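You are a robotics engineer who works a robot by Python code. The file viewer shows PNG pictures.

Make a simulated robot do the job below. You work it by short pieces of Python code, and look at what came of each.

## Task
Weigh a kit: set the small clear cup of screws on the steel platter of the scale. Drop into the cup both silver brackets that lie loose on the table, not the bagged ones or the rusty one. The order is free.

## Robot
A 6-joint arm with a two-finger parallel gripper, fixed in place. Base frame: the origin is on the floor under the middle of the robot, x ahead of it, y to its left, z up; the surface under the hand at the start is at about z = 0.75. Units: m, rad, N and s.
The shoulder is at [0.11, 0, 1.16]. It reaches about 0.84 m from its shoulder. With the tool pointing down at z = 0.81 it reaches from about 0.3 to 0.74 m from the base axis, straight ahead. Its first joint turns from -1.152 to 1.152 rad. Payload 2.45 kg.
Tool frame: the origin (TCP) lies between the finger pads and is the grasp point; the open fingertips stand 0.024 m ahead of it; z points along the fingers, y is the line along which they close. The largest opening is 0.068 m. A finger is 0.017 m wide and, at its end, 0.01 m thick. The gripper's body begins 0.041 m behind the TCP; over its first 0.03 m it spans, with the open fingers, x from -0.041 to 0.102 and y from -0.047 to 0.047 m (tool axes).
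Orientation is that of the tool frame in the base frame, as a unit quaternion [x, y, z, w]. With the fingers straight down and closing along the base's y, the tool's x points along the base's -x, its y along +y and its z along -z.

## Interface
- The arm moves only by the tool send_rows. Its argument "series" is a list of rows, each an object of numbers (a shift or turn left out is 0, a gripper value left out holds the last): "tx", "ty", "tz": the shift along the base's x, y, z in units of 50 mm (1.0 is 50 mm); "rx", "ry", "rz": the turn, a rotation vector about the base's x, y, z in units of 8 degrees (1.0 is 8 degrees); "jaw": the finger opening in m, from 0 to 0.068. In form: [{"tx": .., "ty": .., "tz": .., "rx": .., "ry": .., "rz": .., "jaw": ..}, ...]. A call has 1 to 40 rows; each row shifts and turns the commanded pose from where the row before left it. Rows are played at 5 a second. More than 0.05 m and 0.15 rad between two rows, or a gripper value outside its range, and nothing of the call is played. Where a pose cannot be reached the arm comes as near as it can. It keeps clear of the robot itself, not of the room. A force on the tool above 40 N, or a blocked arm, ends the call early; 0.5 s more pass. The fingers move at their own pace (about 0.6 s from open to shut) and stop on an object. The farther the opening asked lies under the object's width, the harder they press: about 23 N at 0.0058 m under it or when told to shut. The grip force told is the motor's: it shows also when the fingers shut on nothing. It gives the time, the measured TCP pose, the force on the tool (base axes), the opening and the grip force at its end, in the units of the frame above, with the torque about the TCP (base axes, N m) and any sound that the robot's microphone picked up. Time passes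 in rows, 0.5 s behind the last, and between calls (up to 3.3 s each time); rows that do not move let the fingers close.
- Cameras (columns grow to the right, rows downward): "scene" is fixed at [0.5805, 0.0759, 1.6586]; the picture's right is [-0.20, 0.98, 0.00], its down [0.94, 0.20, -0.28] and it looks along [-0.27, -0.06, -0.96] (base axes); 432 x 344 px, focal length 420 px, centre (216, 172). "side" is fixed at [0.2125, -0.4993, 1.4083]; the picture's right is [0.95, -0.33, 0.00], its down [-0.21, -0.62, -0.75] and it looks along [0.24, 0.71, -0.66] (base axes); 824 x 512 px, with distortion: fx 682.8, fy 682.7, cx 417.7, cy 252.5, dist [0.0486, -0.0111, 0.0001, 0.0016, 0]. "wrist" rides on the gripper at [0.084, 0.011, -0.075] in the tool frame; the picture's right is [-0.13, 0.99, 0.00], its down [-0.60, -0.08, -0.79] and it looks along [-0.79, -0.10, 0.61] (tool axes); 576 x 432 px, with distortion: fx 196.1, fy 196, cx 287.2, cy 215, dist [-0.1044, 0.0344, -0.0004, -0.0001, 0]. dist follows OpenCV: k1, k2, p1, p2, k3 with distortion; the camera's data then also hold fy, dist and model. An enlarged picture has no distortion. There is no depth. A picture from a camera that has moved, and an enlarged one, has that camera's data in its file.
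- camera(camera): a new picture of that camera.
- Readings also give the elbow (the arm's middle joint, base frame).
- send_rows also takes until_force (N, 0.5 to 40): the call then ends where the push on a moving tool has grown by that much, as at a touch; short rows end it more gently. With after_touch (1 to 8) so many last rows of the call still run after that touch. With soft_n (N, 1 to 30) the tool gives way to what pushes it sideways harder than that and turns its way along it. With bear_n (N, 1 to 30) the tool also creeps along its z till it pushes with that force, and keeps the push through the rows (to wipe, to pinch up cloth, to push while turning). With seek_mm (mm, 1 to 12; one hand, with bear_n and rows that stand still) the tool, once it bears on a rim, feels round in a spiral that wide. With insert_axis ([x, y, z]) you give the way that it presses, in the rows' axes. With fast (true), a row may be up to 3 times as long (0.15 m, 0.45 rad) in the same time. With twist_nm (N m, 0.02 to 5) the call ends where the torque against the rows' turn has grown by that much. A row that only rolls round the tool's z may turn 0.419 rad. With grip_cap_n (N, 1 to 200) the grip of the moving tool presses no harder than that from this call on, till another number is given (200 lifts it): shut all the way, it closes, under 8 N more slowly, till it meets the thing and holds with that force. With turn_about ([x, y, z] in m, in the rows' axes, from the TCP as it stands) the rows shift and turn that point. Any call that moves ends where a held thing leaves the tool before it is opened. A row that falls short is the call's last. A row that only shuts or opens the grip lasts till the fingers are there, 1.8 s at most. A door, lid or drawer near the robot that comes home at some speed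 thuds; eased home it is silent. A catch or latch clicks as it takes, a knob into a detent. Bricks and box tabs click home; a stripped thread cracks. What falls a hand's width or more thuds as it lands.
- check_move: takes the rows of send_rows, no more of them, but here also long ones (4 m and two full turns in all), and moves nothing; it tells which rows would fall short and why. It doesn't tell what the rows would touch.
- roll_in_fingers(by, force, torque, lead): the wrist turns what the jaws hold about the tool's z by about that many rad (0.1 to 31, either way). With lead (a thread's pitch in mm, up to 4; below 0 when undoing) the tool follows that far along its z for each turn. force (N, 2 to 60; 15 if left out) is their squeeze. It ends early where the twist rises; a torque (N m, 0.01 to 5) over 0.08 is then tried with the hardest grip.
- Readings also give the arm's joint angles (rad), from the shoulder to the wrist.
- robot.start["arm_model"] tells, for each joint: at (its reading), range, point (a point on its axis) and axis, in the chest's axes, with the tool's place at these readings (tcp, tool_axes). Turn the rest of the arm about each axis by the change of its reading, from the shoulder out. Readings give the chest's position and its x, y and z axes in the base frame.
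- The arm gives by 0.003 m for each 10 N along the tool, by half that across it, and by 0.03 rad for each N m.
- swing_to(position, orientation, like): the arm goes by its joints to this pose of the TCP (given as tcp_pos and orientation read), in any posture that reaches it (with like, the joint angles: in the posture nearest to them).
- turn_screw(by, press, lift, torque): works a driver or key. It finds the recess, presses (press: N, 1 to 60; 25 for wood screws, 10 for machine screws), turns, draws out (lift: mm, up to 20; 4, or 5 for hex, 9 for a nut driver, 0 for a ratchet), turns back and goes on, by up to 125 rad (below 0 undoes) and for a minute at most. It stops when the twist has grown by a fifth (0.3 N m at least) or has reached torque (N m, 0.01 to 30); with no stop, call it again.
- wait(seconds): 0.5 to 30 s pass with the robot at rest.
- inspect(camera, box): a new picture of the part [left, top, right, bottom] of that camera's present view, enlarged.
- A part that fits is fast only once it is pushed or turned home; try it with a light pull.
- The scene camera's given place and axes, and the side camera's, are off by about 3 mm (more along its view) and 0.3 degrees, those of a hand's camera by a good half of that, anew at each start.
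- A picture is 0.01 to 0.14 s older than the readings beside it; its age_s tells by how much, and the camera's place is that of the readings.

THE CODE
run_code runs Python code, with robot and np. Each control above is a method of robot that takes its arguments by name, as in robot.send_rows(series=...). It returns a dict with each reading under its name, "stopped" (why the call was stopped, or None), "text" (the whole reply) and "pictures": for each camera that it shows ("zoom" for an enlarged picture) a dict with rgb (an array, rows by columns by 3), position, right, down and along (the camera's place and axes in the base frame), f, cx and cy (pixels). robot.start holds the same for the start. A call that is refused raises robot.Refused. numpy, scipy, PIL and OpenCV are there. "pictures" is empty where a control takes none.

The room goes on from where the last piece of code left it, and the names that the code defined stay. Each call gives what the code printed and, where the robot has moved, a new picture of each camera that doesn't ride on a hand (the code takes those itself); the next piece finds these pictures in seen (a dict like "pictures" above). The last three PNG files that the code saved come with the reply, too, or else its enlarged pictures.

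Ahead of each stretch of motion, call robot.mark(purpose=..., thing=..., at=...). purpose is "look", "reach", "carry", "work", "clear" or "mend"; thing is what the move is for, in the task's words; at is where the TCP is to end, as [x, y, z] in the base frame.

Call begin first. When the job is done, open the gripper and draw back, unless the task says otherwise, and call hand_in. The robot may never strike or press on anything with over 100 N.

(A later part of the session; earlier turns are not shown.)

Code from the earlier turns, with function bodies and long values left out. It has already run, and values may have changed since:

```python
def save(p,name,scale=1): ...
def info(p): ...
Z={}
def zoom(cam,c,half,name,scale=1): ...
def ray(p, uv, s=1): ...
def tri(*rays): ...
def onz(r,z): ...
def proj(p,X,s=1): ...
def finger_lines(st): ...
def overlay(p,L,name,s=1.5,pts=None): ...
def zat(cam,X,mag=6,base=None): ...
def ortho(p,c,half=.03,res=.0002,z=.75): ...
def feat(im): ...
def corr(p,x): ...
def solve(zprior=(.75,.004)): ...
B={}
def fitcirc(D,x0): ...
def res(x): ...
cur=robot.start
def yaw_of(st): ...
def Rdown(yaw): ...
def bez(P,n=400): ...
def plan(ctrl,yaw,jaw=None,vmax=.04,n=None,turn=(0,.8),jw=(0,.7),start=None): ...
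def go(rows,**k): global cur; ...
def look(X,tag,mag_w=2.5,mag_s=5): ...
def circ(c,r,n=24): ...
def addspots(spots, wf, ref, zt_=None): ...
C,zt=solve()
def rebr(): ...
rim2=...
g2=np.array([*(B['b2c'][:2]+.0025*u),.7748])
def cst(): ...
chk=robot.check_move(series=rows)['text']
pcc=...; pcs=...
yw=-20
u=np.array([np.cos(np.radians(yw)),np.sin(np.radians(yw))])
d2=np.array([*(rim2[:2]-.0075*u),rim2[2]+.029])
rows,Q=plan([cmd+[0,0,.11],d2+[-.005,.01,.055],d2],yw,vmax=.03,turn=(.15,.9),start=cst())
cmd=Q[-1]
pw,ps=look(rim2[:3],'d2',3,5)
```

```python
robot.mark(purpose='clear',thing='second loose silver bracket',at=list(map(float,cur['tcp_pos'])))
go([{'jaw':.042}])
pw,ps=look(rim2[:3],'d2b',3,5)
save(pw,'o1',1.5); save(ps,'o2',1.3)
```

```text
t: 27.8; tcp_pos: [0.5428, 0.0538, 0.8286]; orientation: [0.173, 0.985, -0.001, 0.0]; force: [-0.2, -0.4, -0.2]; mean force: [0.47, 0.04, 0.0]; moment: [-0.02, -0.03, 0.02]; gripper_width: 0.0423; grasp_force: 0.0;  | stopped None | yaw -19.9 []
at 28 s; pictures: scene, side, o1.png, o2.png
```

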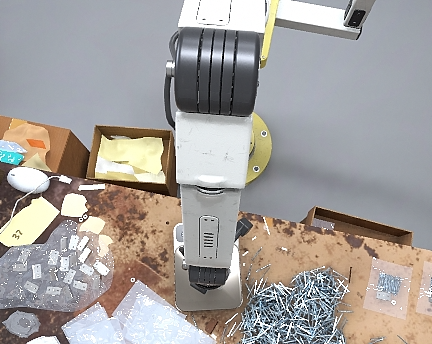

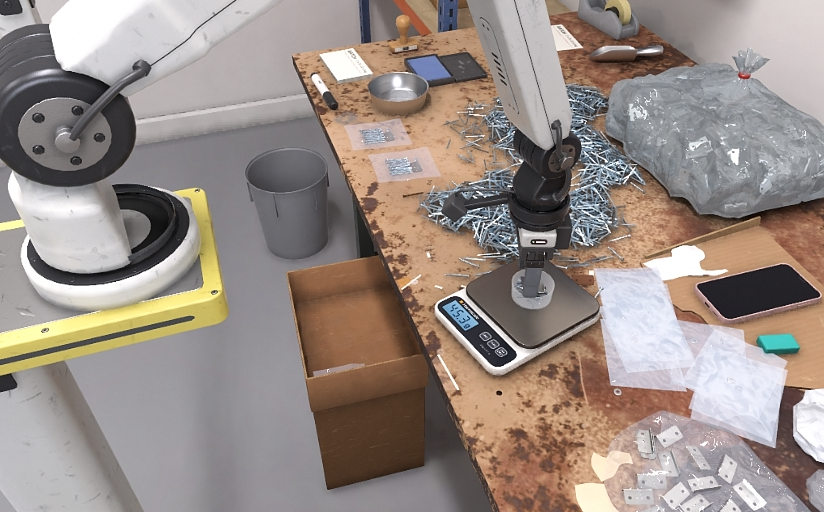

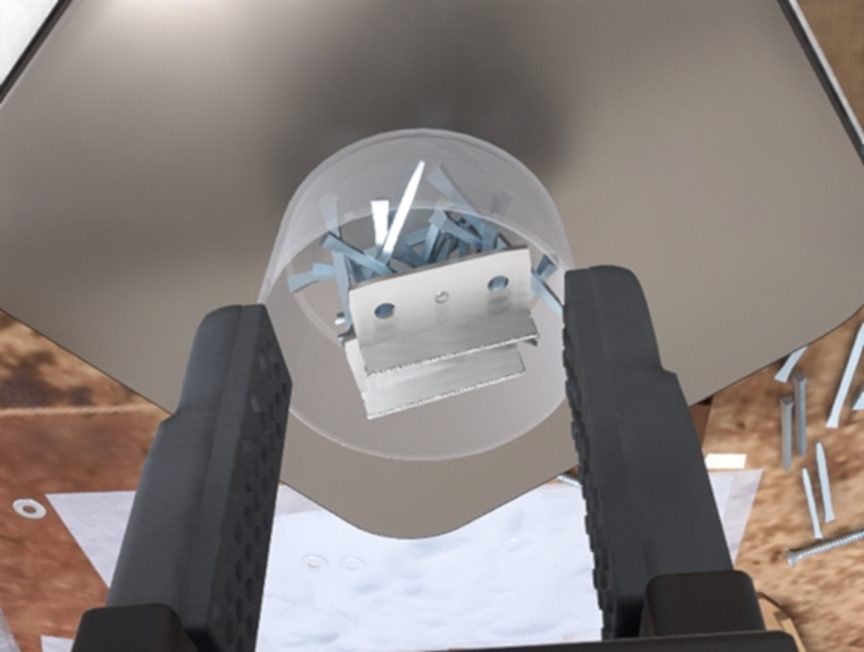

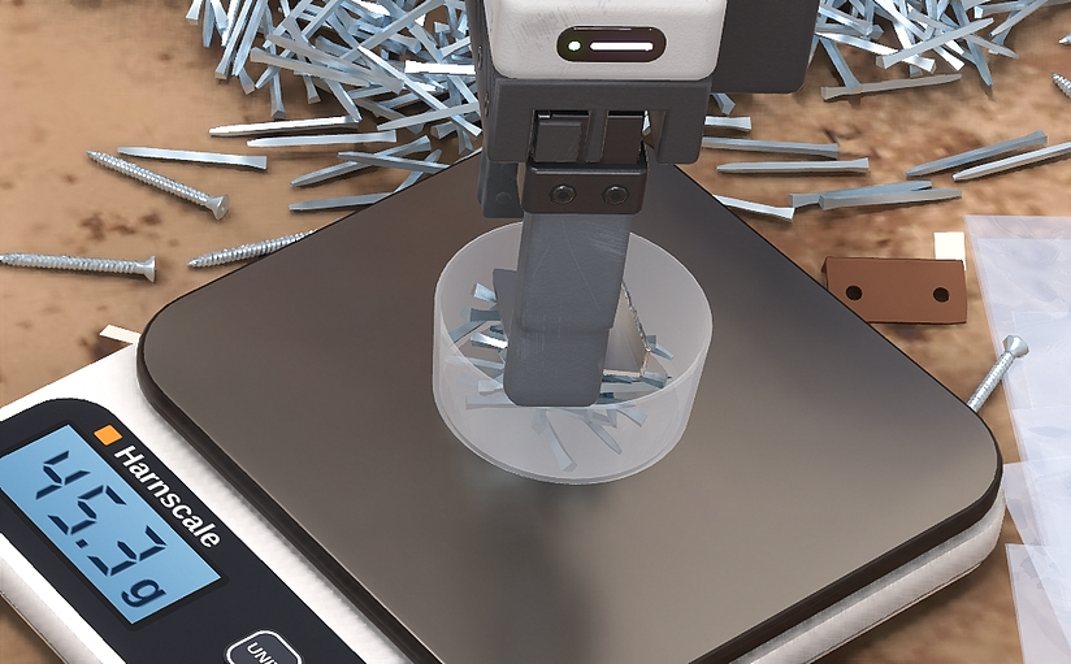

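```python
end=np.array([.46,.05,.98])
rows,Q=plan([cmd+[0,0,.08],end],-20,jaw=.068,vmax=.04,jw=(.3,1),start=cst())
robot.mark(purpose='clear',thing='small clear cup of screws',at=end.tolist())
go(rows); cmd=Q[-1]
pcs=zat('side',[.535,.052,.785],5); pcc=zat('scene',[.551,.052,.79],6); save(pcs,'o2',1.5); save(pcc,'o3',2)
save(robot.camera(camera='wrist')['pictures']['wrist'],'o1',2)
```

```text
t: 30.3; tcp_pos: [0.4597, 0.0499, 0.98]; orientation: [0.172, 0.985, 0.0, 0.001]; force: [-1.0, -0.3, 0.5]; moment: [0.01, -0.02, -0.02]; gripper_width: 0.0678; grasp_force: 0.0;  | stopped None | yaw -19.8 []
at 30 s; pictures: scene, side, o2.png, o3.png, o1.png
```

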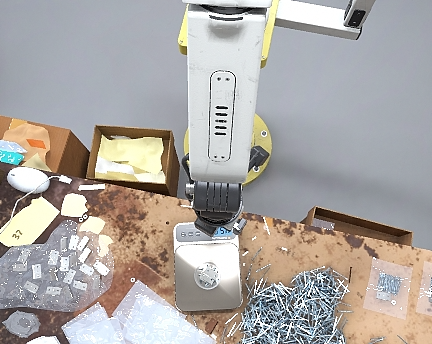

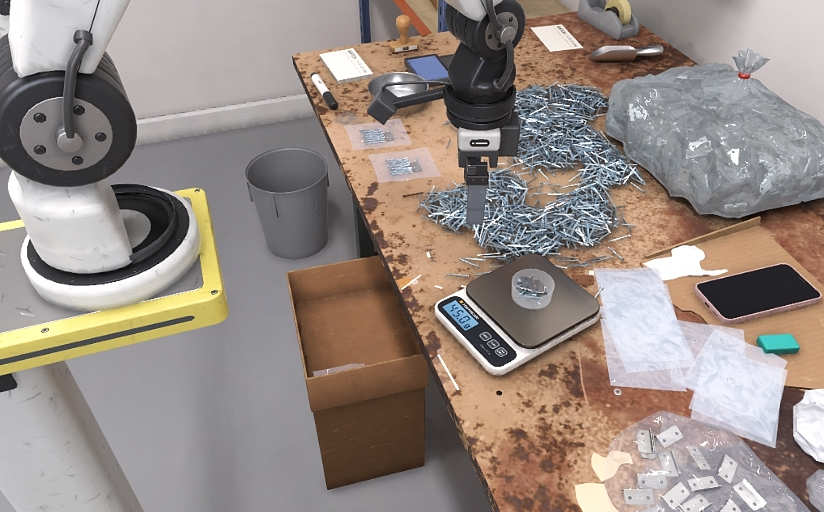

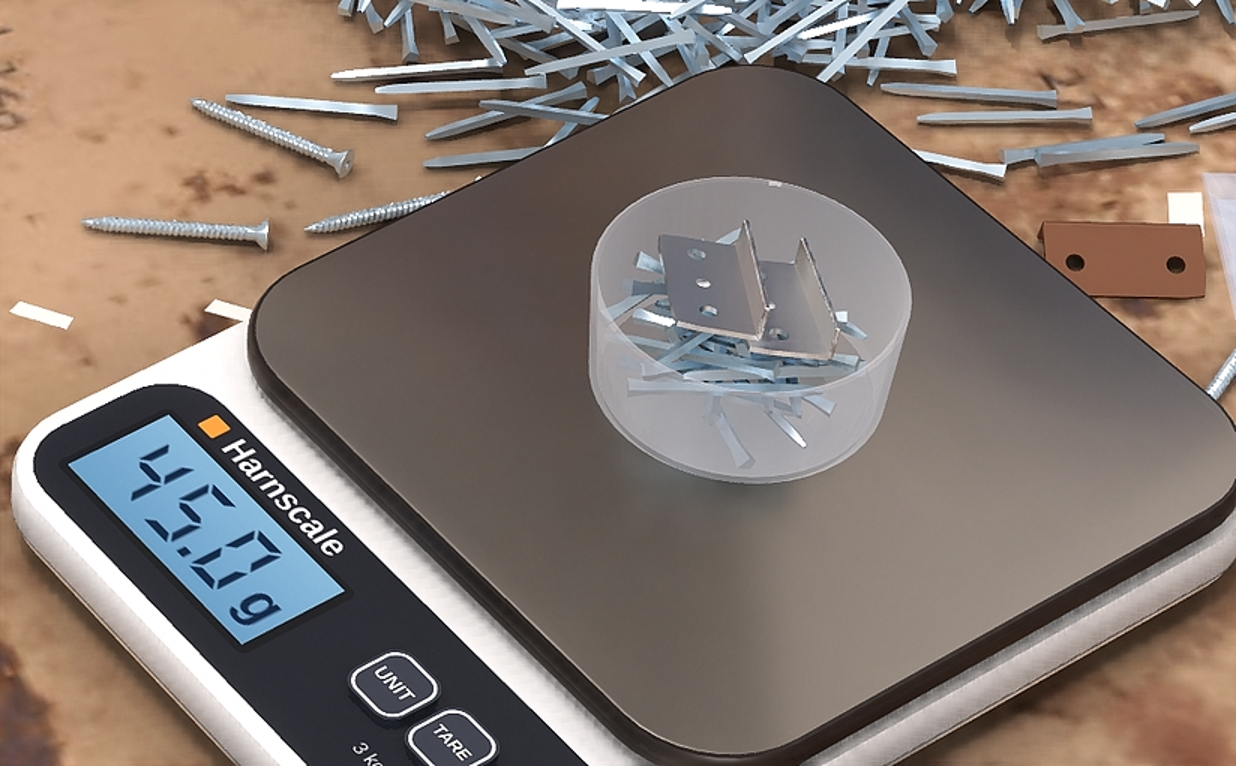

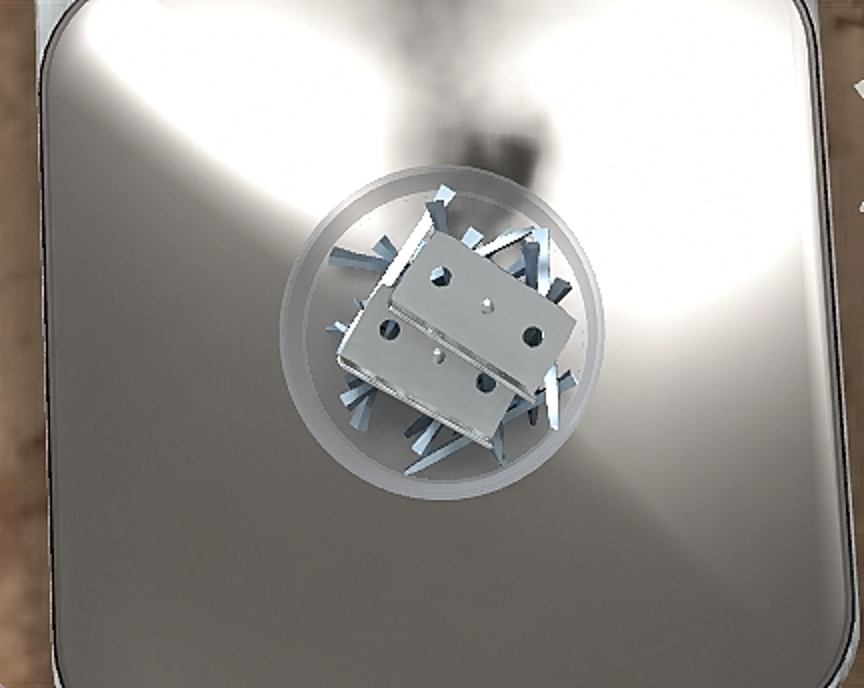

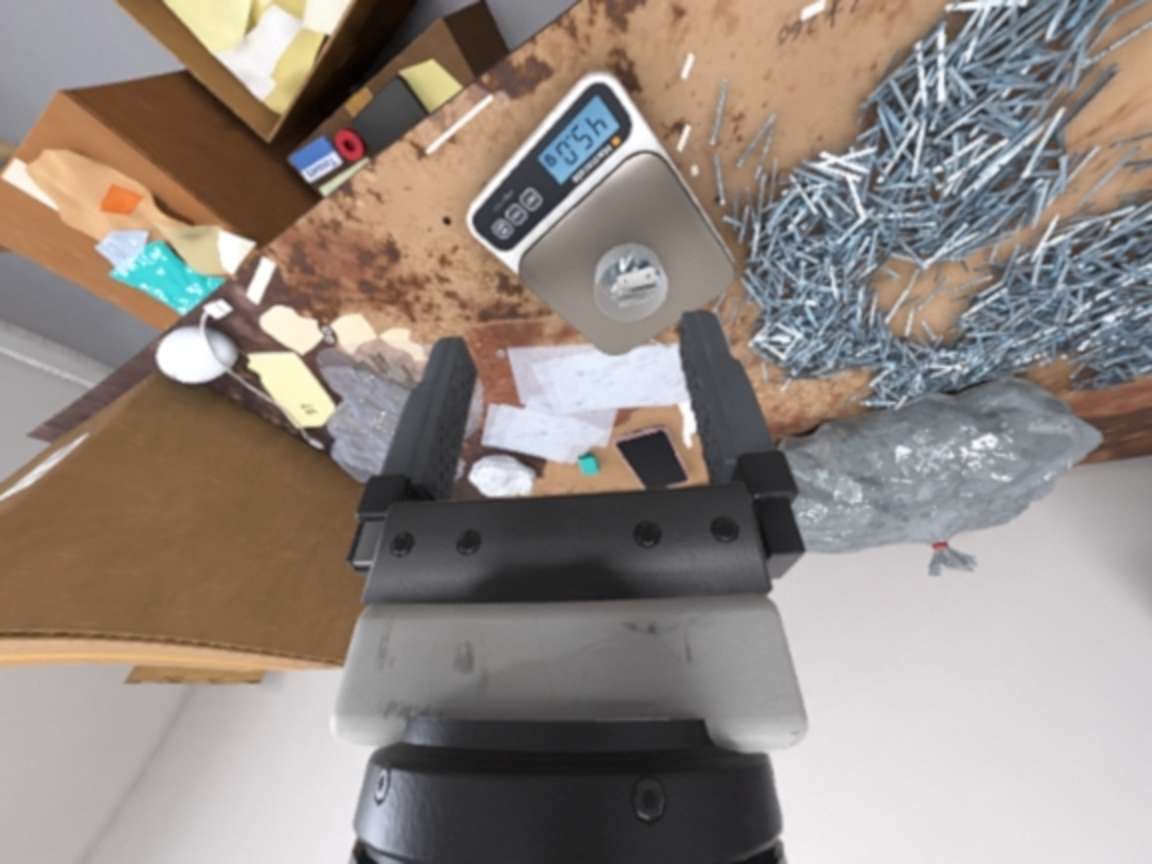

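Request:
hand_in()

```text
Handed in.
```

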